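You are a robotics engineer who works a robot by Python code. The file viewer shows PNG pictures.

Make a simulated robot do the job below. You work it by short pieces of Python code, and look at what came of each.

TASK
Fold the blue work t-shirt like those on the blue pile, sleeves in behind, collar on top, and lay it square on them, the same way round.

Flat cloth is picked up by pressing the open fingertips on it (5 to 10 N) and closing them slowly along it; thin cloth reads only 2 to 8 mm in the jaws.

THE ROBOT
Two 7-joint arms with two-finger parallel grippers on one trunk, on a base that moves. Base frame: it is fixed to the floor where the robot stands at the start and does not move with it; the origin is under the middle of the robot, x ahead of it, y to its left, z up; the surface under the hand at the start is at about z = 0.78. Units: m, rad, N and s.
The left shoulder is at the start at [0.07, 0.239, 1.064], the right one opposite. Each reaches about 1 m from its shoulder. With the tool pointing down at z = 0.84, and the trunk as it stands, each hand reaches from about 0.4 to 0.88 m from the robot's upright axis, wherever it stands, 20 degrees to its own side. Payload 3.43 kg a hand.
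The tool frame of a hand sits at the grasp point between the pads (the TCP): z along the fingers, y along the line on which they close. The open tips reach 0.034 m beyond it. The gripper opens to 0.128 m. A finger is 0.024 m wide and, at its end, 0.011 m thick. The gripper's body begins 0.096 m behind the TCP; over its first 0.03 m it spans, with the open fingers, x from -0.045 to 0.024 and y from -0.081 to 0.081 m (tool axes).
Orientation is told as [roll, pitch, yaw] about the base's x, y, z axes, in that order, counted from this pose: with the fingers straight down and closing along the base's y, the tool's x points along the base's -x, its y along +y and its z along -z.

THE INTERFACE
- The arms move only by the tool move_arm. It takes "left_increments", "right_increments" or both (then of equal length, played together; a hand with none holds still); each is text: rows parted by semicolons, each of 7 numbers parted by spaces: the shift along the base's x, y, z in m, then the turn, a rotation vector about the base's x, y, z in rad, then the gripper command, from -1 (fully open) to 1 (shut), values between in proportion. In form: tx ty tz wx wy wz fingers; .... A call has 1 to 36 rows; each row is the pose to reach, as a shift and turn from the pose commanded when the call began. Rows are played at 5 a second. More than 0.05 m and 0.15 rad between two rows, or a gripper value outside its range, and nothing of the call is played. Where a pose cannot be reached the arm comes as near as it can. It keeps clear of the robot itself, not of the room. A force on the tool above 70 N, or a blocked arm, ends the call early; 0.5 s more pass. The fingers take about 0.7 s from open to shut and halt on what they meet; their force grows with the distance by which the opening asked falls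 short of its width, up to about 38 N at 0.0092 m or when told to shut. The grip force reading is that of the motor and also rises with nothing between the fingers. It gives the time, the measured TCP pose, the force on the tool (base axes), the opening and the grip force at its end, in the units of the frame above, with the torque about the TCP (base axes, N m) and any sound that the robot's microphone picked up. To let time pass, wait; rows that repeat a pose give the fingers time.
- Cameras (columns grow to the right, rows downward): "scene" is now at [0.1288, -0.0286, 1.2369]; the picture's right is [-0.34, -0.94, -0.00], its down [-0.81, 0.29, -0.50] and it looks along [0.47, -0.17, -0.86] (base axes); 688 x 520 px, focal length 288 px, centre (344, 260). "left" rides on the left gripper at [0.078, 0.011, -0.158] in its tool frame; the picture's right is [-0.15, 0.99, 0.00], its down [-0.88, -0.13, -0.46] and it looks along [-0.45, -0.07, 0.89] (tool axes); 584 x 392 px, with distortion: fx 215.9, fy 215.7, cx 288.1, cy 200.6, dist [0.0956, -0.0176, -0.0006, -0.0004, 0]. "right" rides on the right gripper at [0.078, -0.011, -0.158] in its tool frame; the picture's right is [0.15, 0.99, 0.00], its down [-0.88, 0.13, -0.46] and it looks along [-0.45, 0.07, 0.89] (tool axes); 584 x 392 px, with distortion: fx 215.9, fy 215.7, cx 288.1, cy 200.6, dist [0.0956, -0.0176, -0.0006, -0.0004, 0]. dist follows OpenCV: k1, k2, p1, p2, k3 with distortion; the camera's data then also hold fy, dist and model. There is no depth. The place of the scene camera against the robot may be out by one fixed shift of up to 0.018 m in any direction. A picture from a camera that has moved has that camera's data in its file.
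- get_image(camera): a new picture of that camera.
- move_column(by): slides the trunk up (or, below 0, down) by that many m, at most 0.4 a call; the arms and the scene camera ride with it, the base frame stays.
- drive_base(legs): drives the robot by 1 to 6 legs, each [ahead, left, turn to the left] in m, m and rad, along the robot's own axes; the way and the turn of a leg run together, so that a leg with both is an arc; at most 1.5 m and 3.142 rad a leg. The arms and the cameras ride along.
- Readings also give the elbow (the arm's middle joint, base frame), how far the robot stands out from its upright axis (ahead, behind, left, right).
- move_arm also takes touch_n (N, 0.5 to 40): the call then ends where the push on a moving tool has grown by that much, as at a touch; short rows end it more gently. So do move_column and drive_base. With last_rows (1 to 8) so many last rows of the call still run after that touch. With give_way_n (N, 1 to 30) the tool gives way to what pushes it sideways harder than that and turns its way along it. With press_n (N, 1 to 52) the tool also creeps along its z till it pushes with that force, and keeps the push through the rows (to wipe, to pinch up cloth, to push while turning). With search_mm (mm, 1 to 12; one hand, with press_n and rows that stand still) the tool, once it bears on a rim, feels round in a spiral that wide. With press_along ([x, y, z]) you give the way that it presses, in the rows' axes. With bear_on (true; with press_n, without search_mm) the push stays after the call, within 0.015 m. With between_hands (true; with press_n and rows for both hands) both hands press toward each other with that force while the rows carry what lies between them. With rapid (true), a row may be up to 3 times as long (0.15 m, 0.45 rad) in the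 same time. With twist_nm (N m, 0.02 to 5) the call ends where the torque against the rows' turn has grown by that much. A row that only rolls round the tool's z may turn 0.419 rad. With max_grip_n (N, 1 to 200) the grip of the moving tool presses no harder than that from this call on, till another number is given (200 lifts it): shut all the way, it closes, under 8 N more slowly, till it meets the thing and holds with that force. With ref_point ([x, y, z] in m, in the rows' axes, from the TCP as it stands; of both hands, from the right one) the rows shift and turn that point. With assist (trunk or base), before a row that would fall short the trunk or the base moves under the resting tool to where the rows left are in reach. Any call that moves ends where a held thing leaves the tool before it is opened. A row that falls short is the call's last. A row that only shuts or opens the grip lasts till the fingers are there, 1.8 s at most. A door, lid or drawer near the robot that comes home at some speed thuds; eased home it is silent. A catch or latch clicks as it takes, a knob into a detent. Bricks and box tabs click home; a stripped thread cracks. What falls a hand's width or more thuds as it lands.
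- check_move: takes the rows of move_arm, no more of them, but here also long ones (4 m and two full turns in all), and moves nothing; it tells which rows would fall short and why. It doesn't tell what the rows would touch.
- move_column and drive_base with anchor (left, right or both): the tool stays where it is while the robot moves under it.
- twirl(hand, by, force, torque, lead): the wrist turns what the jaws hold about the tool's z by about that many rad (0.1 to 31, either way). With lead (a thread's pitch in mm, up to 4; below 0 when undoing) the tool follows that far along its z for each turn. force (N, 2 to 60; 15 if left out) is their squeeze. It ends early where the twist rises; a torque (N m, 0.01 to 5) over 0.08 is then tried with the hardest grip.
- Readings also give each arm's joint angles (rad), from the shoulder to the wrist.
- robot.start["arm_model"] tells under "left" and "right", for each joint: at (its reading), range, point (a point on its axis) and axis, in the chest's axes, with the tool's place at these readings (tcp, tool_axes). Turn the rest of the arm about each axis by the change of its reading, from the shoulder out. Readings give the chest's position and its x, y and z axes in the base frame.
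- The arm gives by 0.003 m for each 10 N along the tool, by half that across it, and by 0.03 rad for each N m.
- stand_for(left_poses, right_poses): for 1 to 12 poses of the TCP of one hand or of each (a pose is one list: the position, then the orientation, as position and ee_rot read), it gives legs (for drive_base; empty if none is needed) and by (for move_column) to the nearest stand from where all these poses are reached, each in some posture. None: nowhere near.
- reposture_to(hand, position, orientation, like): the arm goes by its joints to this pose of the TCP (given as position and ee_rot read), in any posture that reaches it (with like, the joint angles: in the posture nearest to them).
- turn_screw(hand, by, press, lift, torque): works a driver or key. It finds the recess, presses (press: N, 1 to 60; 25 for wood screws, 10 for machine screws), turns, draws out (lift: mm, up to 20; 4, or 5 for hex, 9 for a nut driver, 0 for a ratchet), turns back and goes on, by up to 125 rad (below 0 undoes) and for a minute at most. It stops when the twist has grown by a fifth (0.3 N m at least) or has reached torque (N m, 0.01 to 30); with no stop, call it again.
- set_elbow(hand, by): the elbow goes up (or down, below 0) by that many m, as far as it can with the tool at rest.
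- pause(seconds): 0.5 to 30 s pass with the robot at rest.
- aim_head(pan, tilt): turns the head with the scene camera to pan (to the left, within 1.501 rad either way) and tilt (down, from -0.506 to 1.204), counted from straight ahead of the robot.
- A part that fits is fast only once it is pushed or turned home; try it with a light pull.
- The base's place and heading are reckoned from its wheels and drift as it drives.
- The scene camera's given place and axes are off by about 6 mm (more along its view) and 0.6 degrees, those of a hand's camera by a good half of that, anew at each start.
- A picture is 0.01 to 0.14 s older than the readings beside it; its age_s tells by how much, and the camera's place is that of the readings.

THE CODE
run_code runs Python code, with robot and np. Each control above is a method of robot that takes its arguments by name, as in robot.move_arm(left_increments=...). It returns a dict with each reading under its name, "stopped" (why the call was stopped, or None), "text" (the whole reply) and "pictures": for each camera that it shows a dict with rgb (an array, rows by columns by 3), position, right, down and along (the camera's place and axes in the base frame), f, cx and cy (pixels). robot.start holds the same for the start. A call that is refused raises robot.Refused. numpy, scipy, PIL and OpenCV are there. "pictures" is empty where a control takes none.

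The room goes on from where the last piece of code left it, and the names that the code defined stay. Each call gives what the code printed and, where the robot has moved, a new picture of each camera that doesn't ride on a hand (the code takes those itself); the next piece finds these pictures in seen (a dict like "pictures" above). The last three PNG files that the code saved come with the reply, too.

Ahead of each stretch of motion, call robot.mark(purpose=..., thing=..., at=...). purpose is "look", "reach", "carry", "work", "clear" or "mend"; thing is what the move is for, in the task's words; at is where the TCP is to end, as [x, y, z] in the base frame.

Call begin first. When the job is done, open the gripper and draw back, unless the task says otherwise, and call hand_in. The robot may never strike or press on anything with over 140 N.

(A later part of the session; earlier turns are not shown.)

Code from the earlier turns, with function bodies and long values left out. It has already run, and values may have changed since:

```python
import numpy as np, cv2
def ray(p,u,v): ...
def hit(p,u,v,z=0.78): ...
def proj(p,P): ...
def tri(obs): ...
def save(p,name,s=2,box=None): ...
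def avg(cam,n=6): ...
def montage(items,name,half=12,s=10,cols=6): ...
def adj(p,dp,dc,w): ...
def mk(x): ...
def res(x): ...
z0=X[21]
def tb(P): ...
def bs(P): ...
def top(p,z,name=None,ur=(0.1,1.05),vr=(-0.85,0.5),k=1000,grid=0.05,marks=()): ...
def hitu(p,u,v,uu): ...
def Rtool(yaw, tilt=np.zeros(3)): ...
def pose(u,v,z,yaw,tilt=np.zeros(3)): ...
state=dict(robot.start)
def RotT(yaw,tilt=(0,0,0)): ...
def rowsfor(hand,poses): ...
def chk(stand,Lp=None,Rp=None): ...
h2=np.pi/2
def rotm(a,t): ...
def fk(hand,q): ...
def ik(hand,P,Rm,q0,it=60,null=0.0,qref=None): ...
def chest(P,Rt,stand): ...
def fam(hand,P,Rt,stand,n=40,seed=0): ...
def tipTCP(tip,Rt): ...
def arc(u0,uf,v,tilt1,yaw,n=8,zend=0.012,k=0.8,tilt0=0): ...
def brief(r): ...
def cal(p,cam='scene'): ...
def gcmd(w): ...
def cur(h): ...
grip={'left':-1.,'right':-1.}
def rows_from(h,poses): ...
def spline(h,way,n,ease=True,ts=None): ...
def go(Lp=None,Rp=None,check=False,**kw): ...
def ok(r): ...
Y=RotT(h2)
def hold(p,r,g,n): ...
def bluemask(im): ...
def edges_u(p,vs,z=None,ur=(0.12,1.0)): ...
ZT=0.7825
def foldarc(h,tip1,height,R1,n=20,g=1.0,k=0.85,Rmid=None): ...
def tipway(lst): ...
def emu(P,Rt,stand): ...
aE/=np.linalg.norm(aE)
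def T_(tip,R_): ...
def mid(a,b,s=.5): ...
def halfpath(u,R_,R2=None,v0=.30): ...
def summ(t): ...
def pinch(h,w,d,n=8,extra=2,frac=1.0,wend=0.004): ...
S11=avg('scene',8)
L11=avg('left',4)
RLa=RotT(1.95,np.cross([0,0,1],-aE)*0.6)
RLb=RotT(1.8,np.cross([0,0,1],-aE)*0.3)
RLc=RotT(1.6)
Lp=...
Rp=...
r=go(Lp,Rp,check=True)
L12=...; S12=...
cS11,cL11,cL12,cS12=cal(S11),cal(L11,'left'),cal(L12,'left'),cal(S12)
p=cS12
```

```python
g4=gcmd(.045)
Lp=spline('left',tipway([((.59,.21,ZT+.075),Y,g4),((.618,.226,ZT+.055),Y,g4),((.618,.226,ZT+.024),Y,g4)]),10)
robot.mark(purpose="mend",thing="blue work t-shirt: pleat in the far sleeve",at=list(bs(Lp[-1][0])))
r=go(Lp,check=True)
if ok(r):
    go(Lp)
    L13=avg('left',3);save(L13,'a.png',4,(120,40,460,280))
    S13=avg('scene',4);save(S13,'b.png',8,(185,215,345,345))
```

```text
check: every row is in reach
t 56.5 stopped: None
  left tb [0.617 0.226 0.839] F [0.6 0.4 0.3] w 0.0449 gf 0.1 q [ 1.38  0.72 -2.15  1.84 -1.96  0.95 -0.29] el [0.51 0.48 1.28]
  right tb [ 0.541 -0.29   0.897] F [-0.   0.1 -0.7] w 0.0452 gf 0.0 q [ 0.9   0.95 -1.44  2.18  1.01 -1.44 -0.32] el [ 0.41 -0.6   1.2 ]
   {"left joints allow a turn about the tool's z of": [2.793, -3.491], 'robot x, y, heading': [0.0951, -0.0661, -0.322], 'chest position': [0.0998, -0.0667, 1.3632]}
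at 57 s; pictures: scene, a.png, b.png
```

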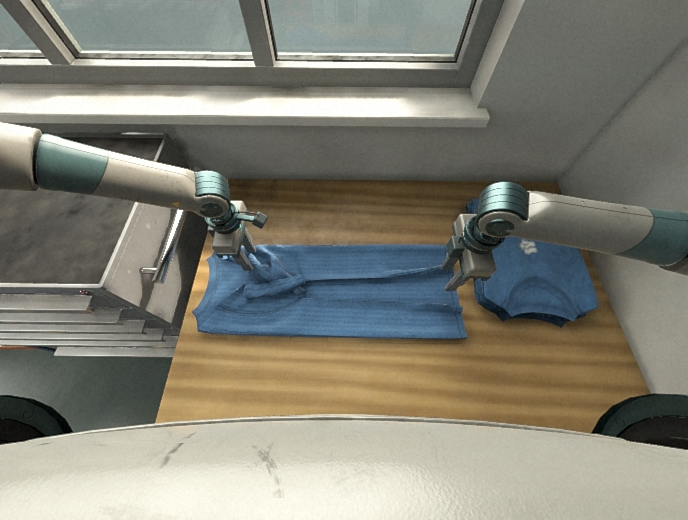

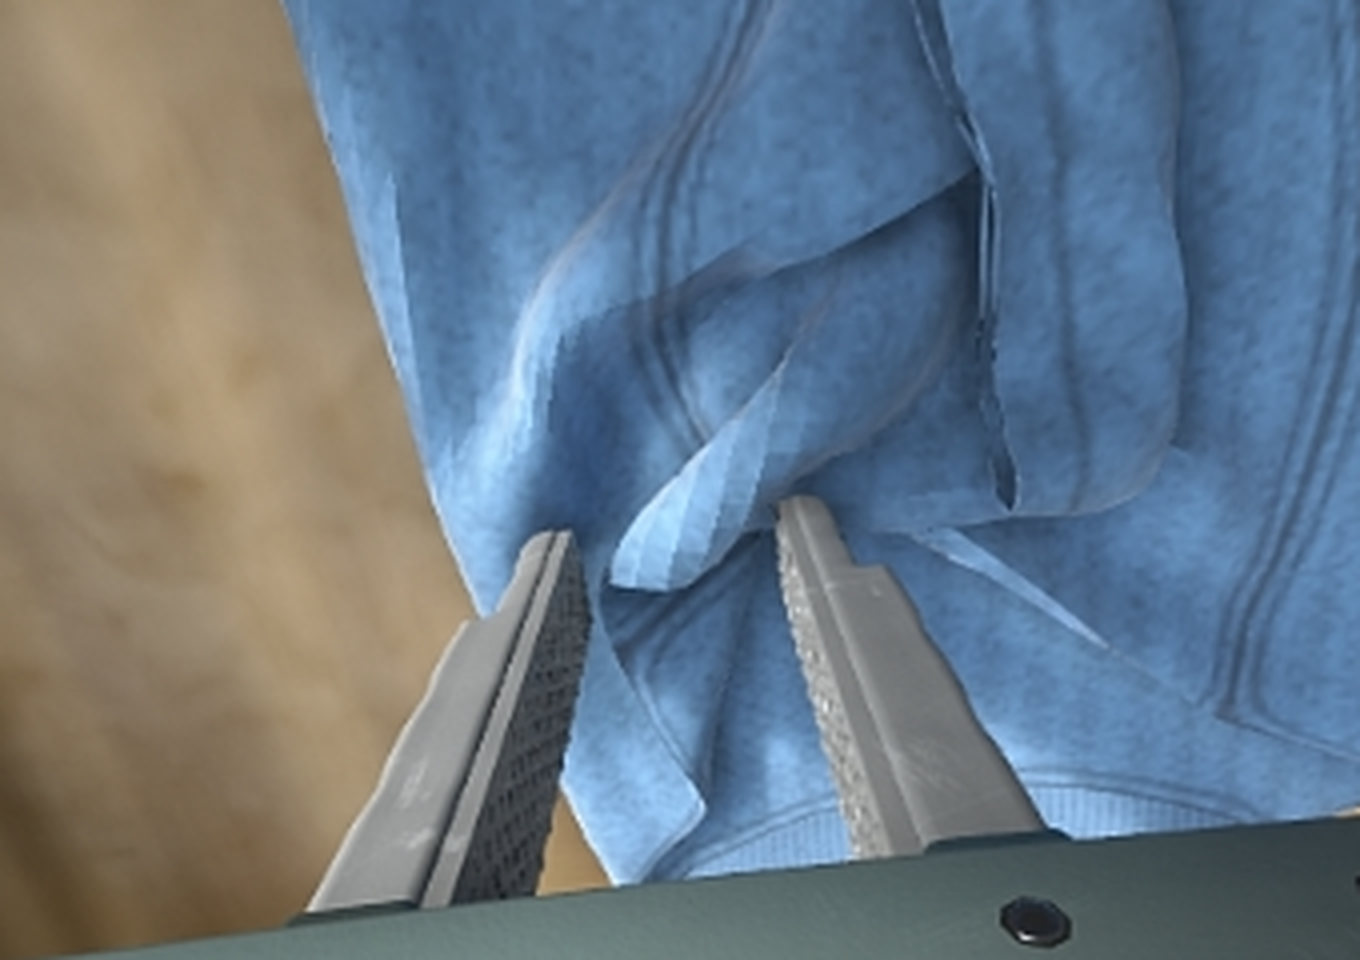

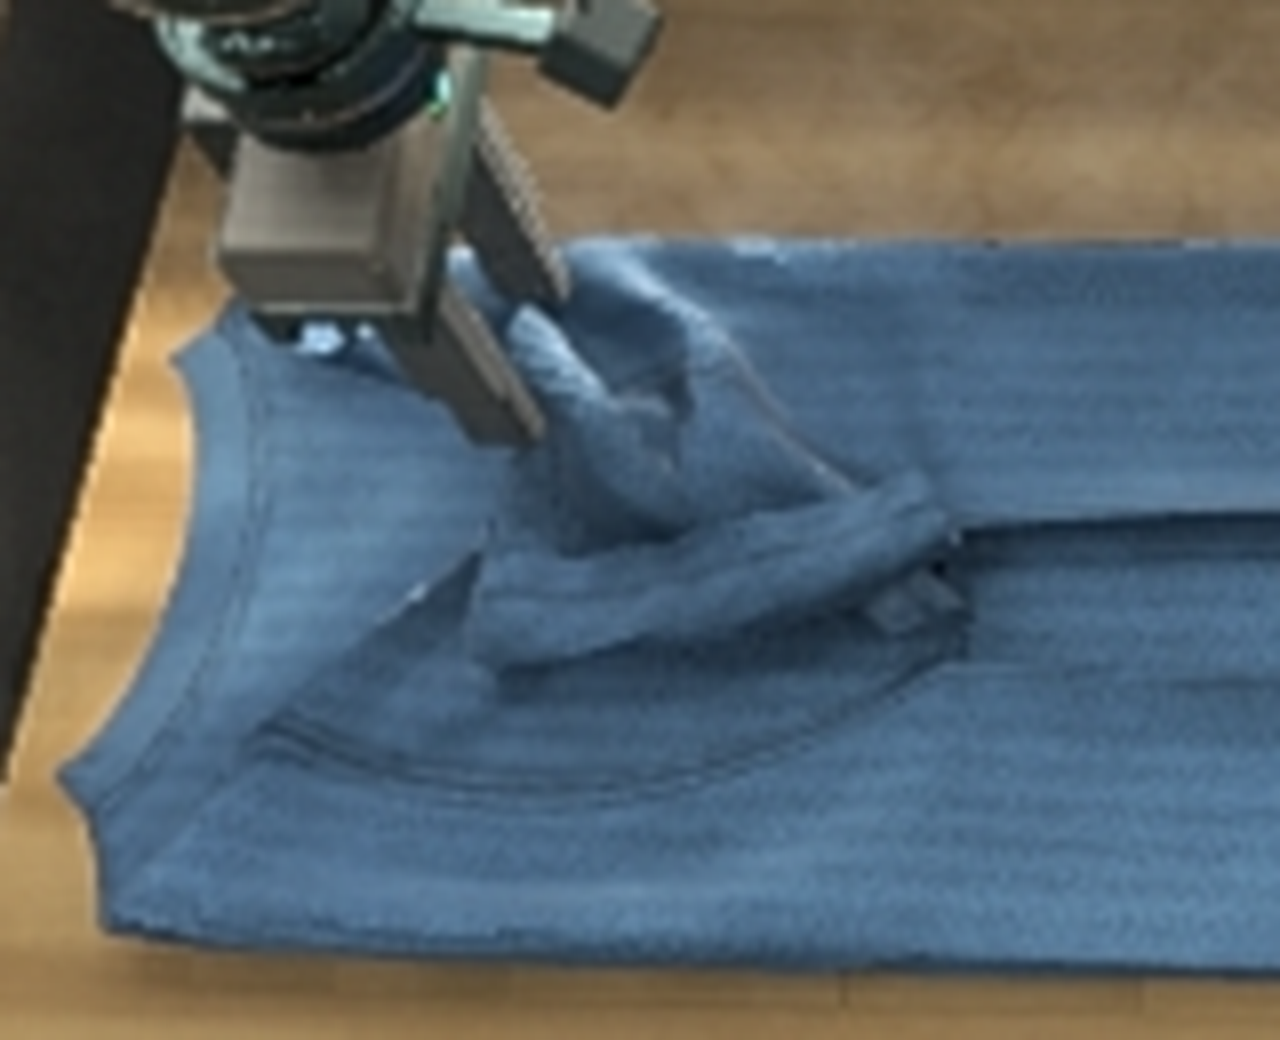

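```python
p,r0=cur('left')
Lp=[(p+[0.002*i,0,0],Y,gcmd(.045*(1-i/3))) for i in (1,2,3)]+hold(p+[.006,0,0],Y,1.0,1)
go(Lp)
if state['left_gripper_width']>0.0012:
    Lp=spline('left',tipway([((.605,.25,ZT+.05),Y,1),((.578,.272,ZT+.032),Y,1)]),9)
    go(Lp)
L14=avg('left',3);save(L14,'a.png',4,(120,40,460,280))
S14=avg('scene',4);save(S14,'b.png',8,(185,215,345,345))
```

```text
t 57.8 stopped: None
  left tb [0.624 0.226 0.84 ] F [0.2 0.3 0.2] w 0.0027 gf 37.5 q [ 1.38  0.7  -2.14  1.82 -1.95  0.96 -0.3 ] el [0.51 0.47 1.28]
  right tb [ 0.541 -0.29   0.897] F [-0.2 -0.1 -0.7] w 0.0452 gf 0.1 q [ 0.9   0.95 -1.44  2.18  1.01 -1.44 -0.32] el [ 0.41 -0.6   1.2 ]
   {"left joints allow a turn about the tool's z of": [2.793, -3.491], 'robot x, y, heading': [0.0951, -0.0661, -0.322], 'chest position': [0.0998, -0.0668, 1.3632]}
t 60.1 stopped: None
  left tb [0.577 0.273 0.848] F [ 0.5 -0.2  0.1] w 0.0027 gf 37.6 q [ 1.4   0.85 -2.18  1.95 -2.02  0.95 -0.29] el [0.47 0.52 1.29]
  right tb [ 0.541 -0.289  0.897] F [-0.1  0.3 -0.6] w 0.0452 gf 0.1 q [ 0.9   0.95 -1.44  2.17  1.01 -1.44 -0.32] el [ 0.41 -0.6   1.2 ]
   {"left joints allow a turn about the tool's z of": [2.793, -3.491], 'robot x, y, heading': [0.0951, -0.0661, -0.322], 'chest position': [0.0997, -0.0664, 1.3645]}
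at 62 s; pictures: scene, a.png, b.png
```

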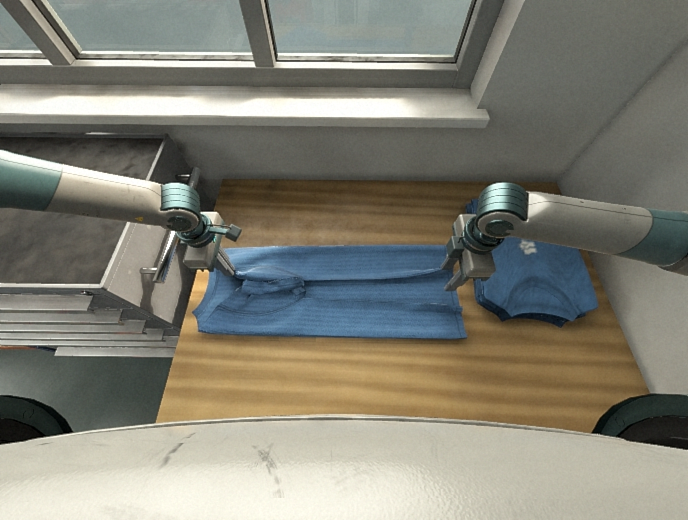

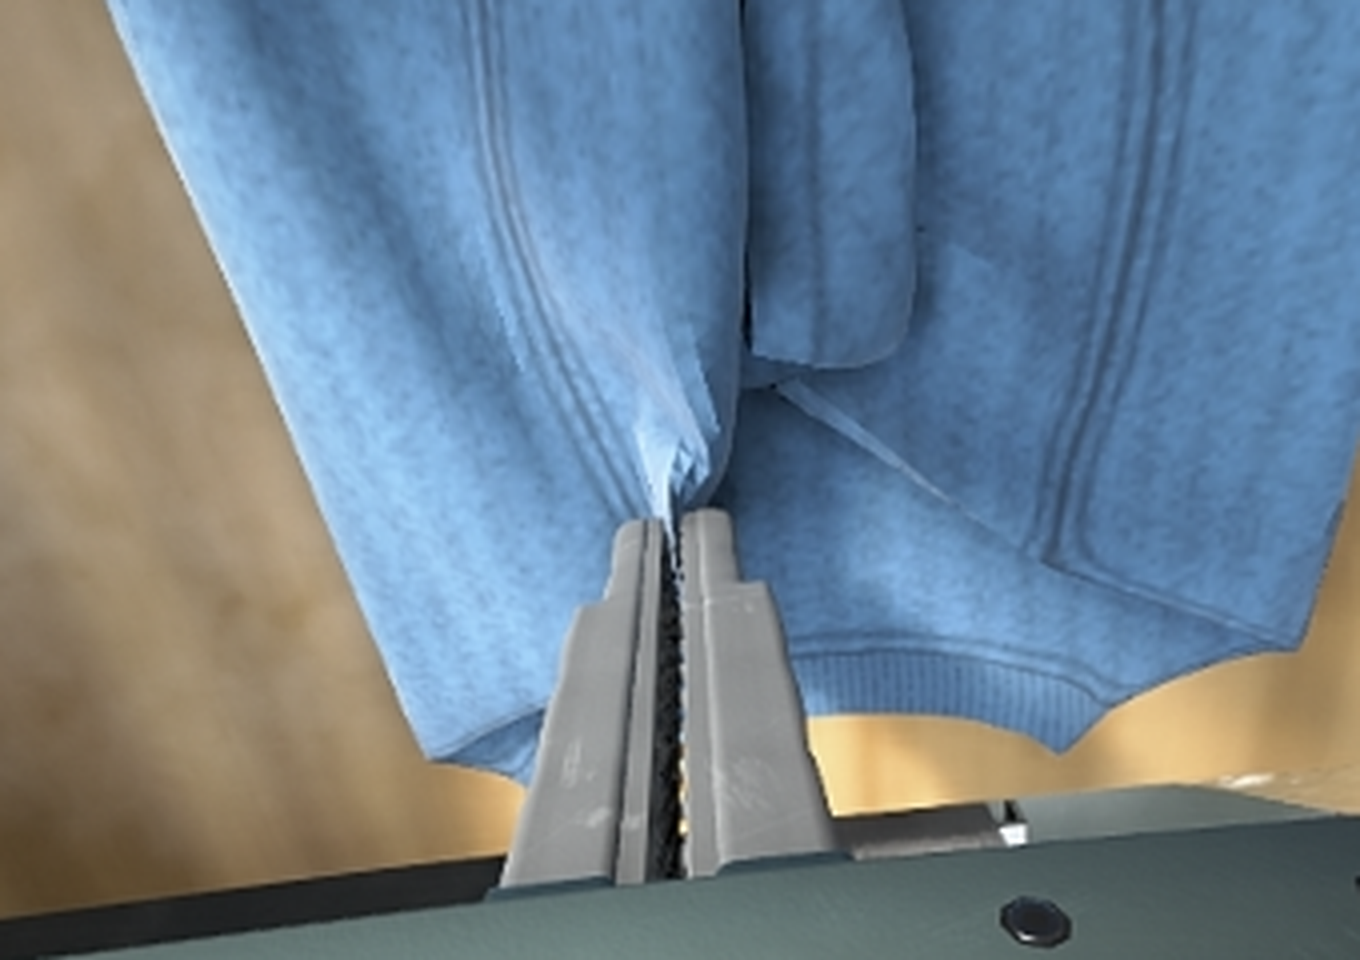

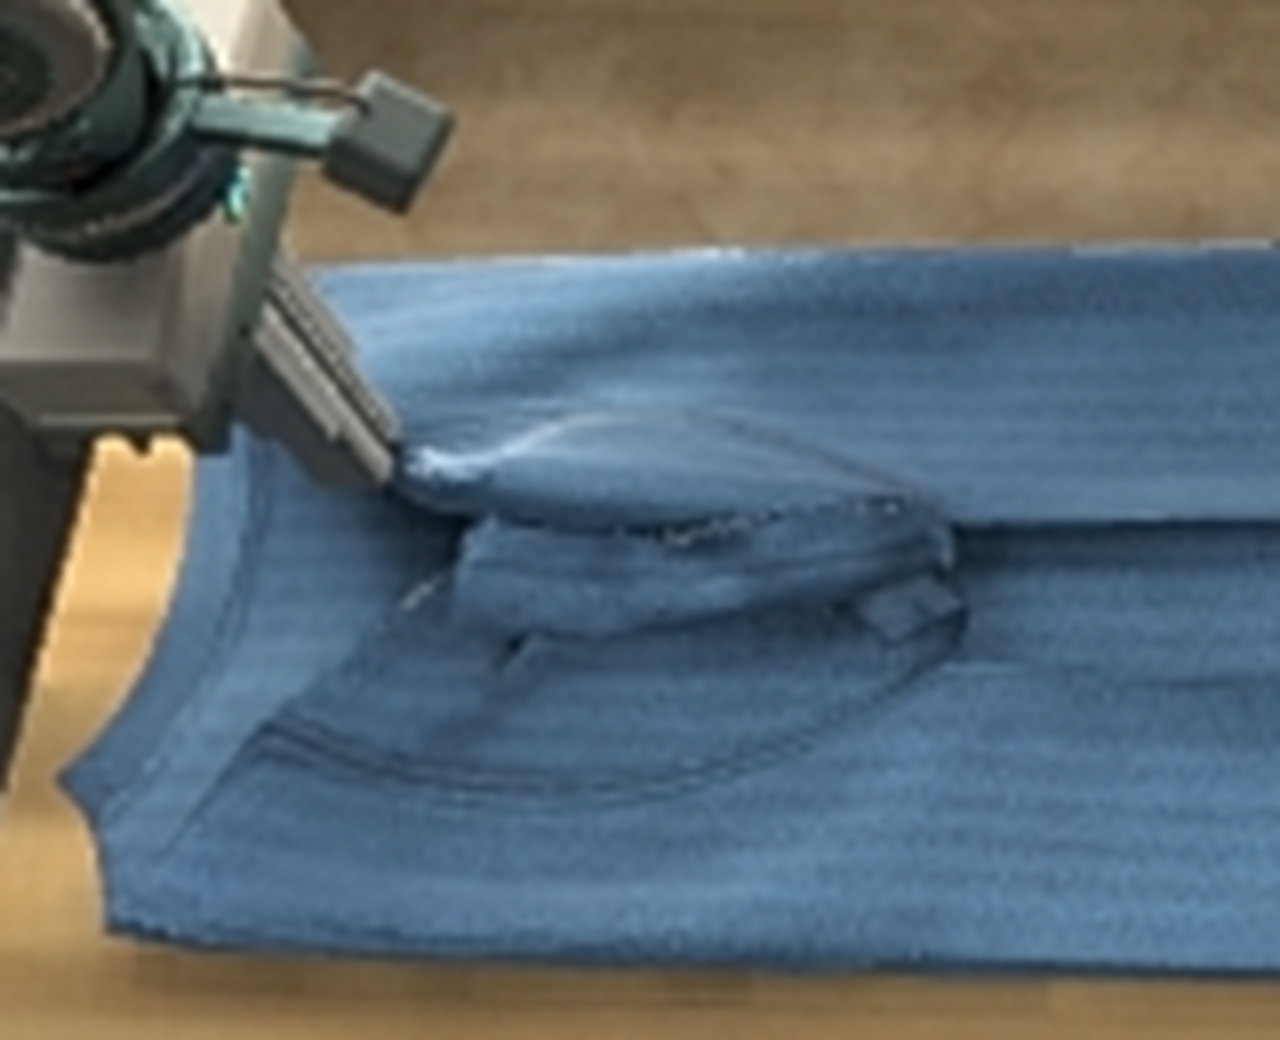

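```python
Lp=spline('left',tipway([((.615,.276,ZT+.055),Y,1),((.645,.278,ZT+.05),Y,1),((.628,.278,ZT+.028),Y,1)]),11)
go(Lp)
L15=avg('left',3);save(L15,'a.png',4,(120,40,460,280))
S15=avg('scene',4);top(cal(S15),z0,'b.png',ur=(0.35,0.75),vr=(-0.4,0.42),k=1700)
top(cal(L15,'left'),0.787,'c.png',ur=(0.38,0.75),vr=(0.05,0.4),k=2400)
print(edges_u(cal(S15),[0.28,0.24,0.2,0.1,0.0,-0.1,-0.2,-0.25],ur=(0.3,0.75)))
```

```text
t 64.3 stopped: None
  left tb [0.628 0.278 0.844] F [0.8 0.3 0.6] w 0.0027 gf 38.1 q [ 1.41  0.8  -2.16  1.8  -1.92  0.92 -0.43] el [0.49 0.5  1.29]
  right tb [ 0.541 -0.29   0.897] F [ 0.   0.  -0.2] w 0.0452 gf 0.1 q [ 0.9   0.95 -1.44  2.17  1.01 -1.44 -0.32] el [ 0.41 -0.6   1.2 ]
   {"left joints allow a turn about the tool's z of": [2.618, -3.665], 'robot x, y, heading': [0.0951, -0.0661, -0.322], 'chest position': [0.0998, -0.0664, 1.3635]}
{0.28: (np.float64(0.409), np.float64(0.681)), 0.24: (np.float64(0.408), np.float64(0.686)), 0.2: (np.float64(0.406), np.float64(0.686)), 0.1: (np.float64(0.406), np.float64(0.682)), 0.0: (np.float64(0.406), np.float64(0.68)), -0.1: (np.float64(0.405), np.float64(0.678)), -0.2: (np.float64(0.405), np.float64(0.675)), -0.25: (np.float64(0.405), np.float64(0.674))}
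at 64 s; pictures: scene, a.png, b.png, c.png
```

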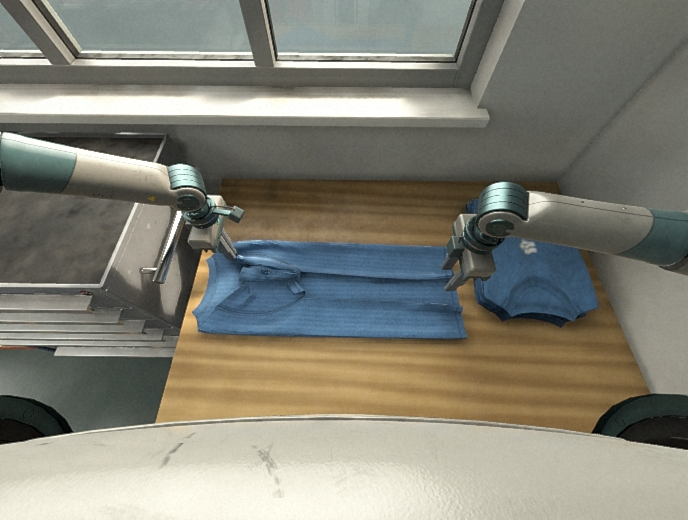

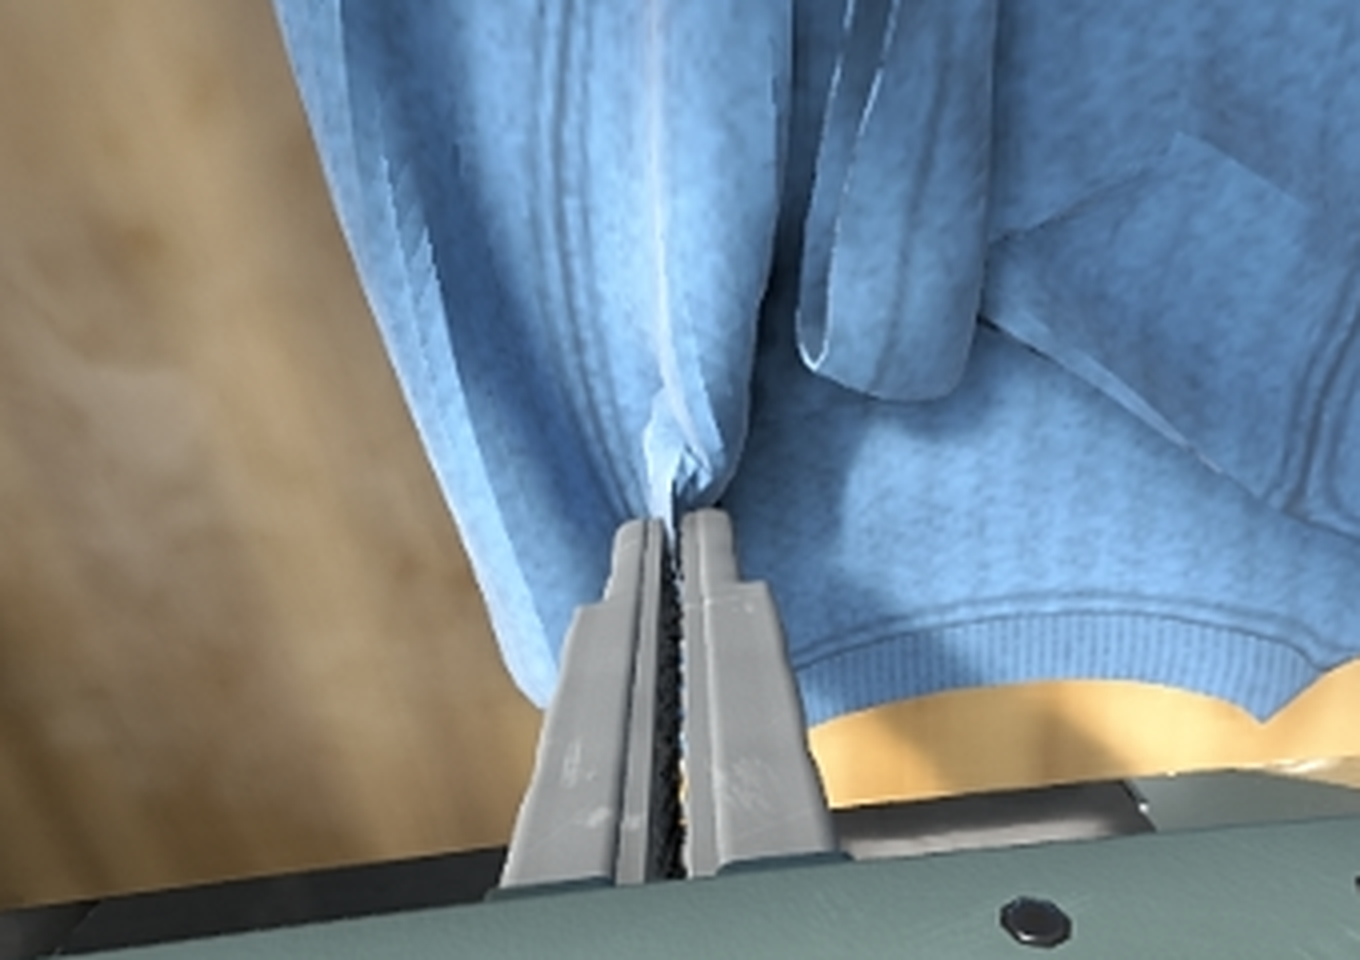

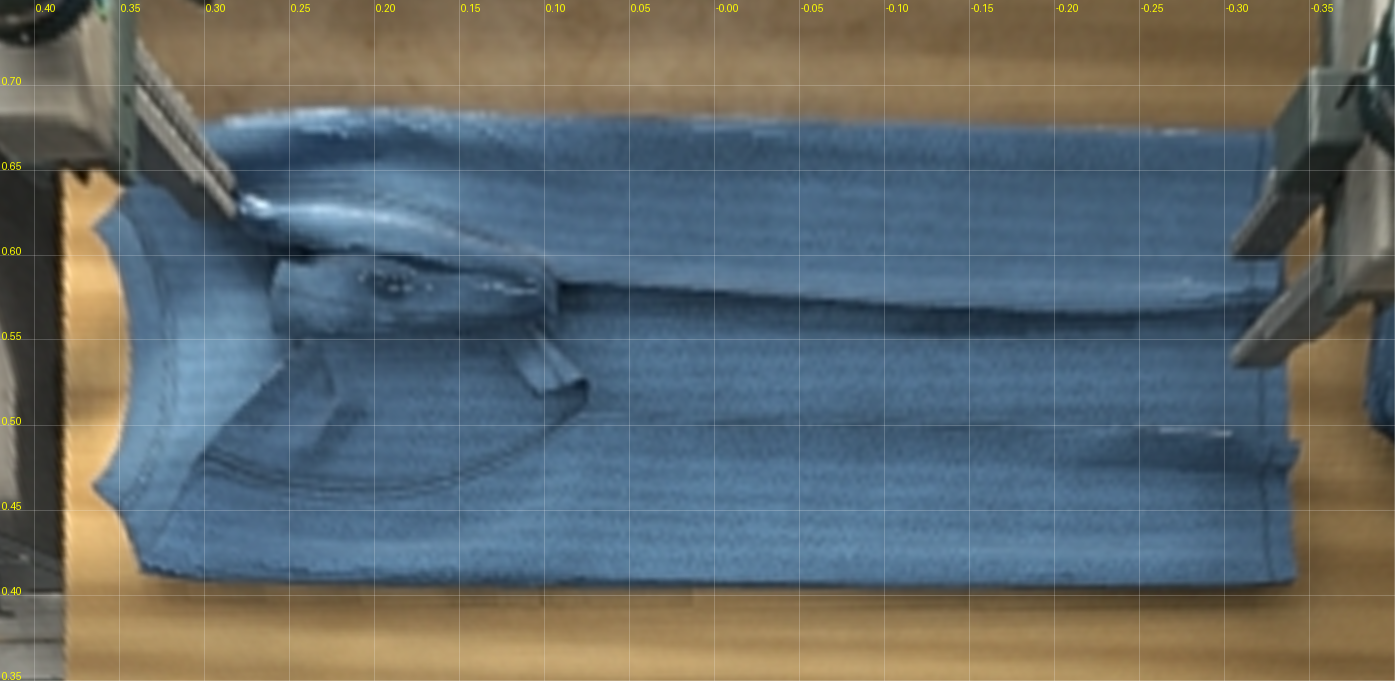

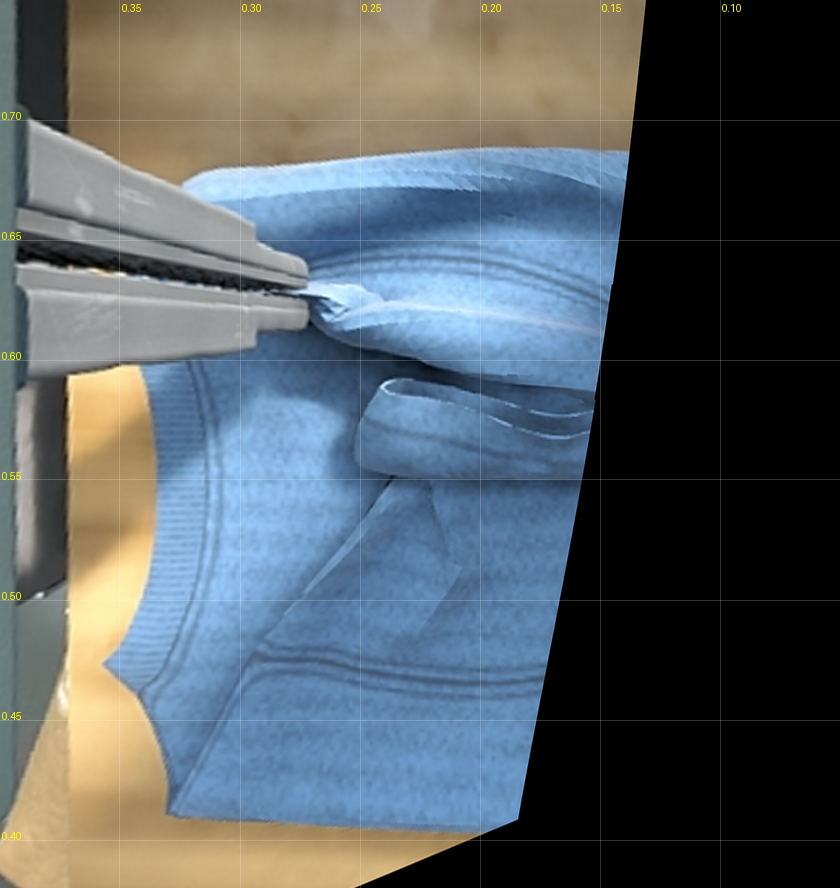

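```python
Lp=spline('left',tipway([((.625,.28,ZT+.028),Y,gcmd(.03)),((.615,.27,ZT+.06),Y,gcmd(.035)),((.585,.232,ZT+.062),Y,gcmd(.035))]),9,ts=[.3,.6,1],ease=False)
go(Lp)
L16=avg('left',3);save(L16,'a.png',4,(120,40,460,280))
S16=avg('scene',4);save(S16,'b.png',8,(185,215,345,345))
```

```text
t 66.6 stopped: None
  left tb [0.585 0.232 0.879] F [ 1.1  0.5 -0.5] w 0.0339 gf 0.1 q [ 1.44  0.79 -2.15  2.01 -2.    1.01 -0.21] el [0.49 0.5  1.3 ]
  right tb [ 0.541 -0.29   0.897] F [-0.2 -0.2 -0.2] w 0.0452 gf 0.0 q [ 0.9   0.95 -1.44  2.17  1.01 -1.44 -0.32] el [ 0.41 -0.6   1.2 ]
   {"left joints allow a turn about the tool's z of": [2.967, -3.491], 'robot x, y, heading': [0.0951, -0.0661, -0.322], 'chest position': [0.0996, -0.0668, 1.3639]}
at 67 s; pictures: scene, a.png, b.png
```

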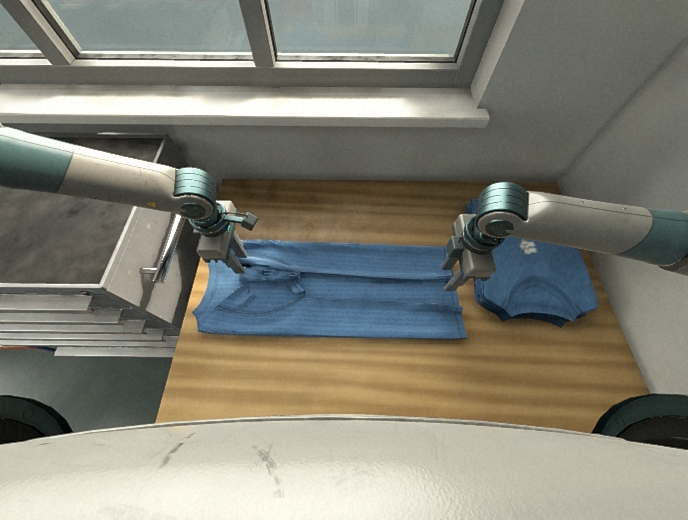

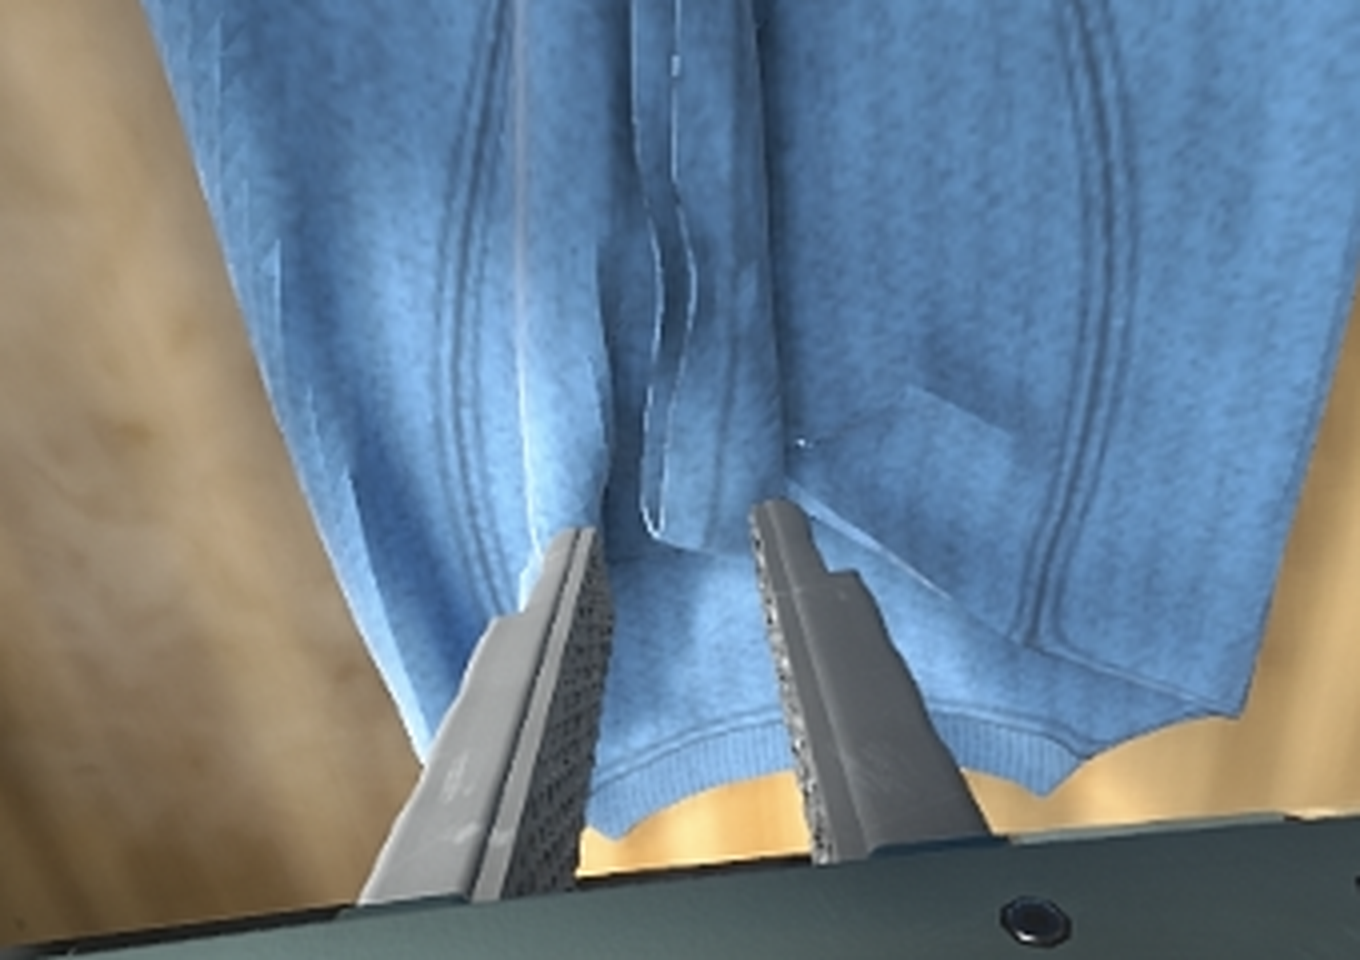

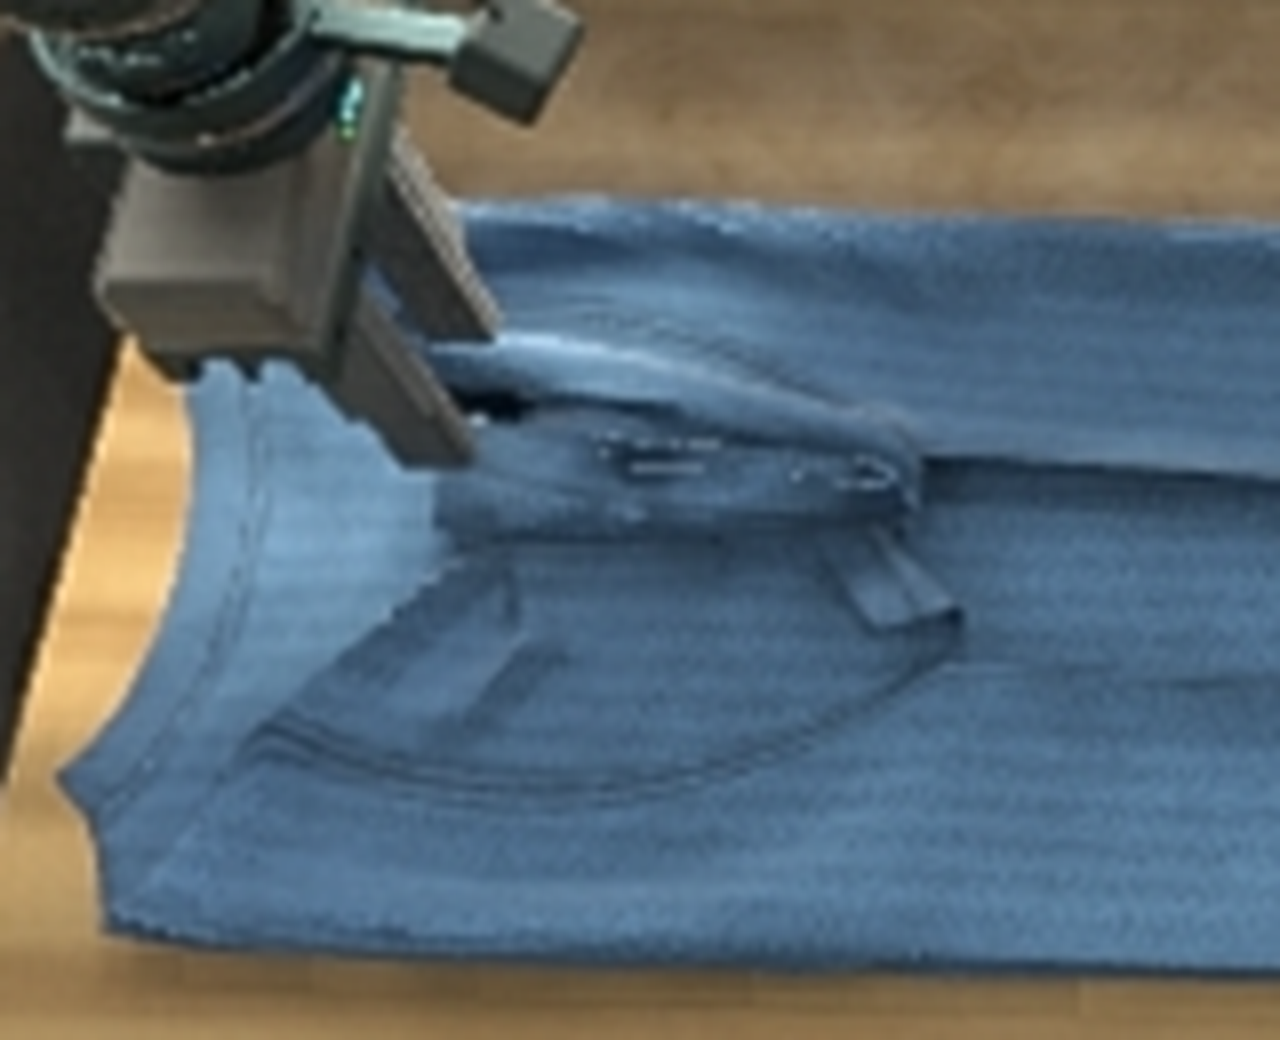

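```python
cL15,cL16=cal(L15,'left'),cal(L16,'left')
for n,o in dict(tip=[(cL15,120+816/4,40+368/4),(cL16,120+657/4,40+536/4)],
  nearsh=[(cL15,120+1275/4,40+505/4),(cL16,120+1032/4,40+640/4)],col=[(cL15,120+1264/4,40+720/4),(cL16,120+1045/4,40+796/4)],
  nearpleat=[(cL15,120+1178/4,40+133/4),(cL16,120+912/4,40+386/4)]).items():
    P,e=tri(o);print(n,tb(P),e)
for z in (0.80,0.81,0.82):
    print(z,[tb(hit(cL16,120+u/4,40+v/4,z))[:2] for u,v in [(657,536),(650,440),(680,270),(605,440),(530,440),(775,440)]])
```

```text
tip [0.59  0.239 0.8  ] [array([-0.1, -0.1]), array([0.1, 0.1])]
nearsh [0.48  0.293 0.787] [array([0.7, 0.9]), array([-0.5, -0.7])]
col [0.471 0.359 0.783] [array([0.1, 0.1]), array([-0. , -0.1])]
nearpleat [0.518 0.208 0.796] [array([0.3, 0.4]), array([-0.3, -0.3])]
0.8 [array([0.591, 0.239]), array([0.588, 0.211]), array([0.575, 0.171]), array([0.6 , 0.21]), array([0.621, 0.207]), array([0.555, 0.216])]
0.81 [array([0.59 , 0.235]), array([0.588, 0.209]), array([0.575, 0.171]), array([0.599, 0.207]), array([0.619, 0.205]), array([0.556, 0.213])]
0.82 [array([0.589, 0.231]), array([0.587, 0.206]), array([0.575, 0.17 ]), array([0.598, 0.205]), array([0.617, 0.203]), array([0.556, 0.211])]
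at 67 s; pictures: none, as the robot has not moved
```

```python
g3=gcmd(.027)
Lp=spline('left',tipway([((.581,.234,ZT+.03),Y,g3),((.581,.234,ZT+.0095),Y,g3)]),6)
pe=Lp[-1][0]
Lp+=[(pe,Y,g3),(pe,Y,gcmd(.018)),(pe,Y,gcmd(.009)),(pe,Y,1.0),(pe,Y,1.0)]
robot.mark(purpose="mend",thing="blue work t-shirt: bunched far sleeve",at=list(bs([.49,.205,.835])))
go(Lp)
if state['left_gripper_width']>0.0012:
    Lp=spline('left',tipway([((.565,.23,ZT+.045),RotT(h2,(0,-.1,0)),1),((.525,.218,ZT+.045),RotT(h2,(0,-.3,0)),1)]),7)
    go(Lp)
L17=avg('left',3);save(L17,'a.png',4,(120,20,460,260))
S17=avg('scene',4);save(S17,'b.png',8,(185,215,345,345))
```

```text
t 70.1 stopped: None
  left tb [0.581 0.234 0.826] F [0.3 0.  0.8] w 0.0027 gf 25.6 q [ 1.35  0.74 -2.18  1.91 -2.05  0.95 -0.22] el [0.5  0.48 1.27]
  right tb [ 0.541 -0.29   0.897] F [ 0.1 -0.2 -0.4] w 0.0452 gf 0.0 q [ 0.9   0.95 -1.44  2.17  1.01 -1.44 -0.32] el [ 0.41 -0.6   1.2 ]
   {"left joints allow a turn about the tool's z of": [2.967, -3.491], 'robot x, y, heading': [0.0951, -0.0661, -0.322], 'chest position': [0.0996, -0.0666, 1.3641]}
t 72.3 stopped: None
  left tb [0.515 0.218 0.86 ] F [ 0.9  0.8 -0.1] w 0.0027 gf 25.5 q [ 1.2   0.86 -2.13  2.3  -2.7   1.22  0.22] el [0.45 0.52 1.24]
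  right tb [ 0.541 -0.29   0.897] F [-0.2  0.3 -0.4] w 0.0452 gf 0.0 q [ 0.9   0.95 -1.44  2.17  1.01 -1.44 -0.32] el [ 0.41 -0.6   1.2 ]
   {"left joints allow a turn about the tool's z of": [3.491, -4.014], 'robot x, y, heading': [0.0951, -0.0661, -0.322], 'chest position': [0.0993, -0.0664, 1.3635]}
at 72 s; pictures: scene, a.png, b.png
```

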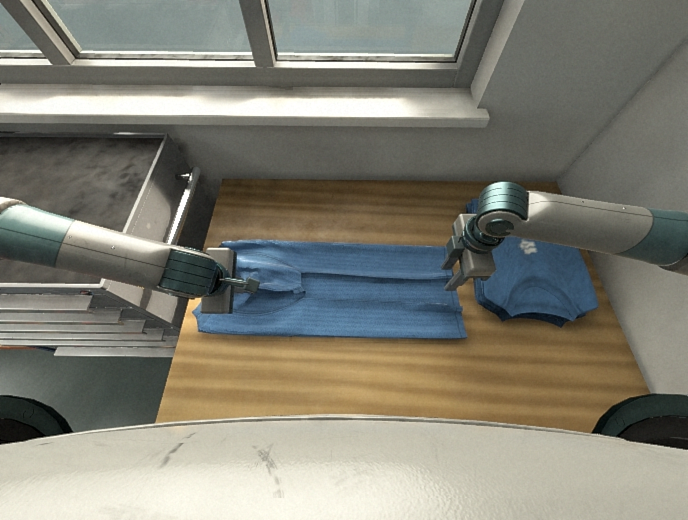

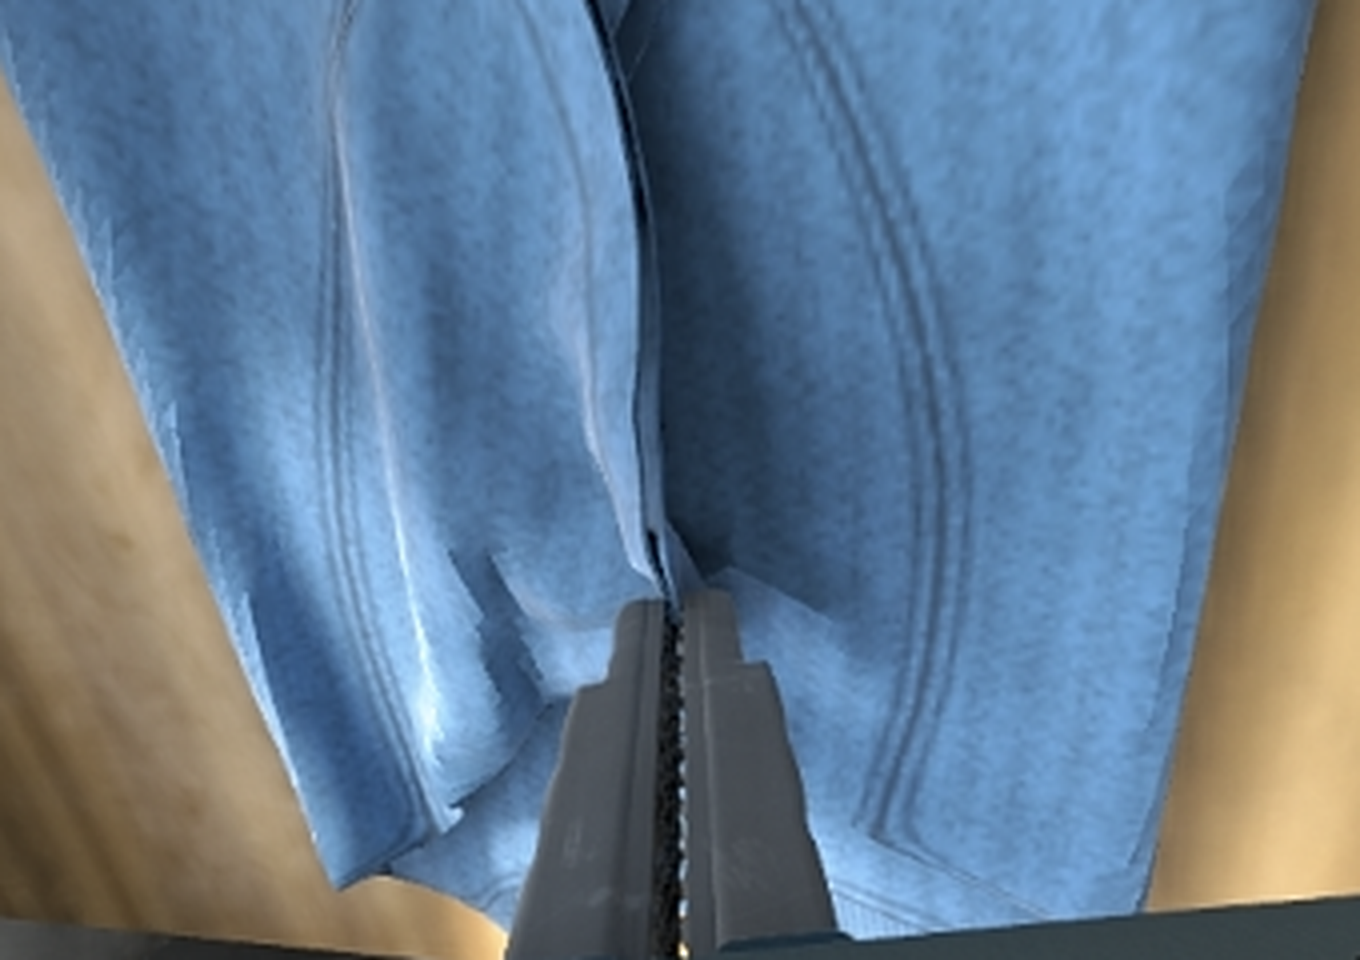

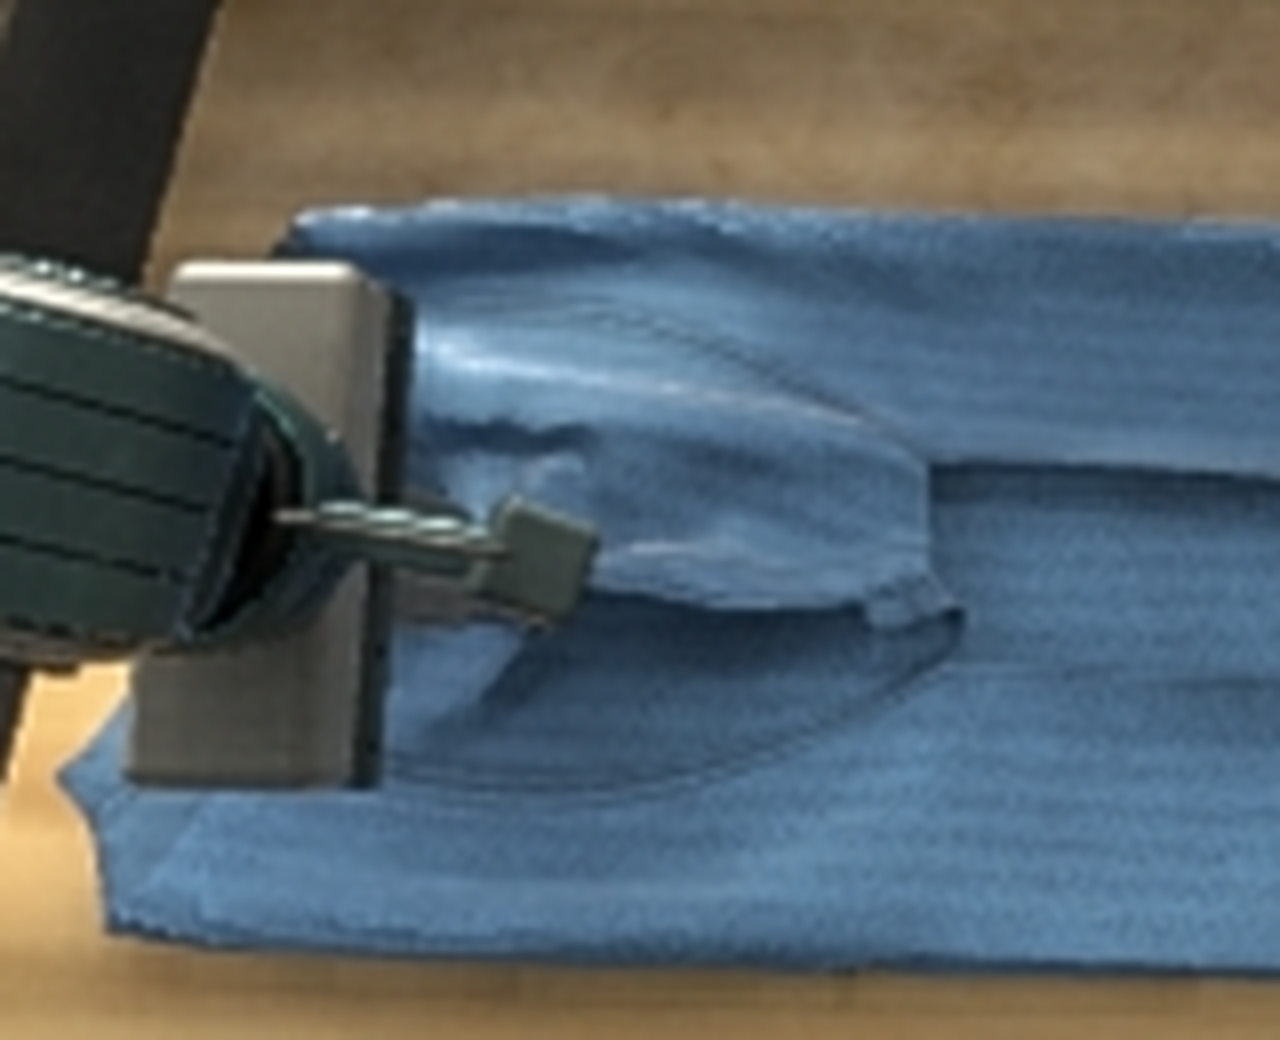

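```python
print(state['time_s'],cur('left')[0],grip)
Lp=spline('left',tipway([((.495,.208,ZT+.03),RotT(h2,(0,-.4,0)),1),((.476,.203,ZT+.017),RotT(h2,(0,-.45,0)),1)]),6)
r=go(Lp,check=True)
if ok(r):
    go(Lp)
    Lp=spline('left',tipway([((.474,.203,ZT+.02),RotT(h2,(0,-.4,0)),gcmd(.022)),((.45,.20,ZT+.022),RotT(h2,(0,-.25,0)),gcmd(.025)),((.45,.21,ZT+.075),RotT(1.2,(0,0,0)),gcmd(.05))]),10,ts=[.3,.55,1],ease=False)
    robot.mark(purpose="clear",thing="blue work t-shirt: far sleeve",at=list(bs(Lp[-1][0])))
    r=go(Lp,check=True)
    if ok(r): go(Lp)
L18=avg('left',3);save(L18,'a.png',3,(60,0,500,290))
S18=avg('scene',4);top(cal(S18),z0,'b.png',ur=(0.35,0.75),vr=(-0.4,0.42),k=1700)
top(cal(L18,'left'),0.787,'c.png',ur=(0.38,0.75),vr=(0.0,0.4),k=2400)
```

```text
72.3 [0.515 0.218 0.86 ] {'left': np.float64(1.0), 'right': np.float64(0.296875)}
check: left hand would fall short: row 3, 4, 5, 6 (row 3: joint 5 at its end (1 is at the shoulder); short by 0.003 m and 0.0 rad; another posture of the arm reaches the last pose; with assist the robot looks for a place from which the rows are in reach)
at 72 s; pictures: scene, a.png, b.png, c.png
```

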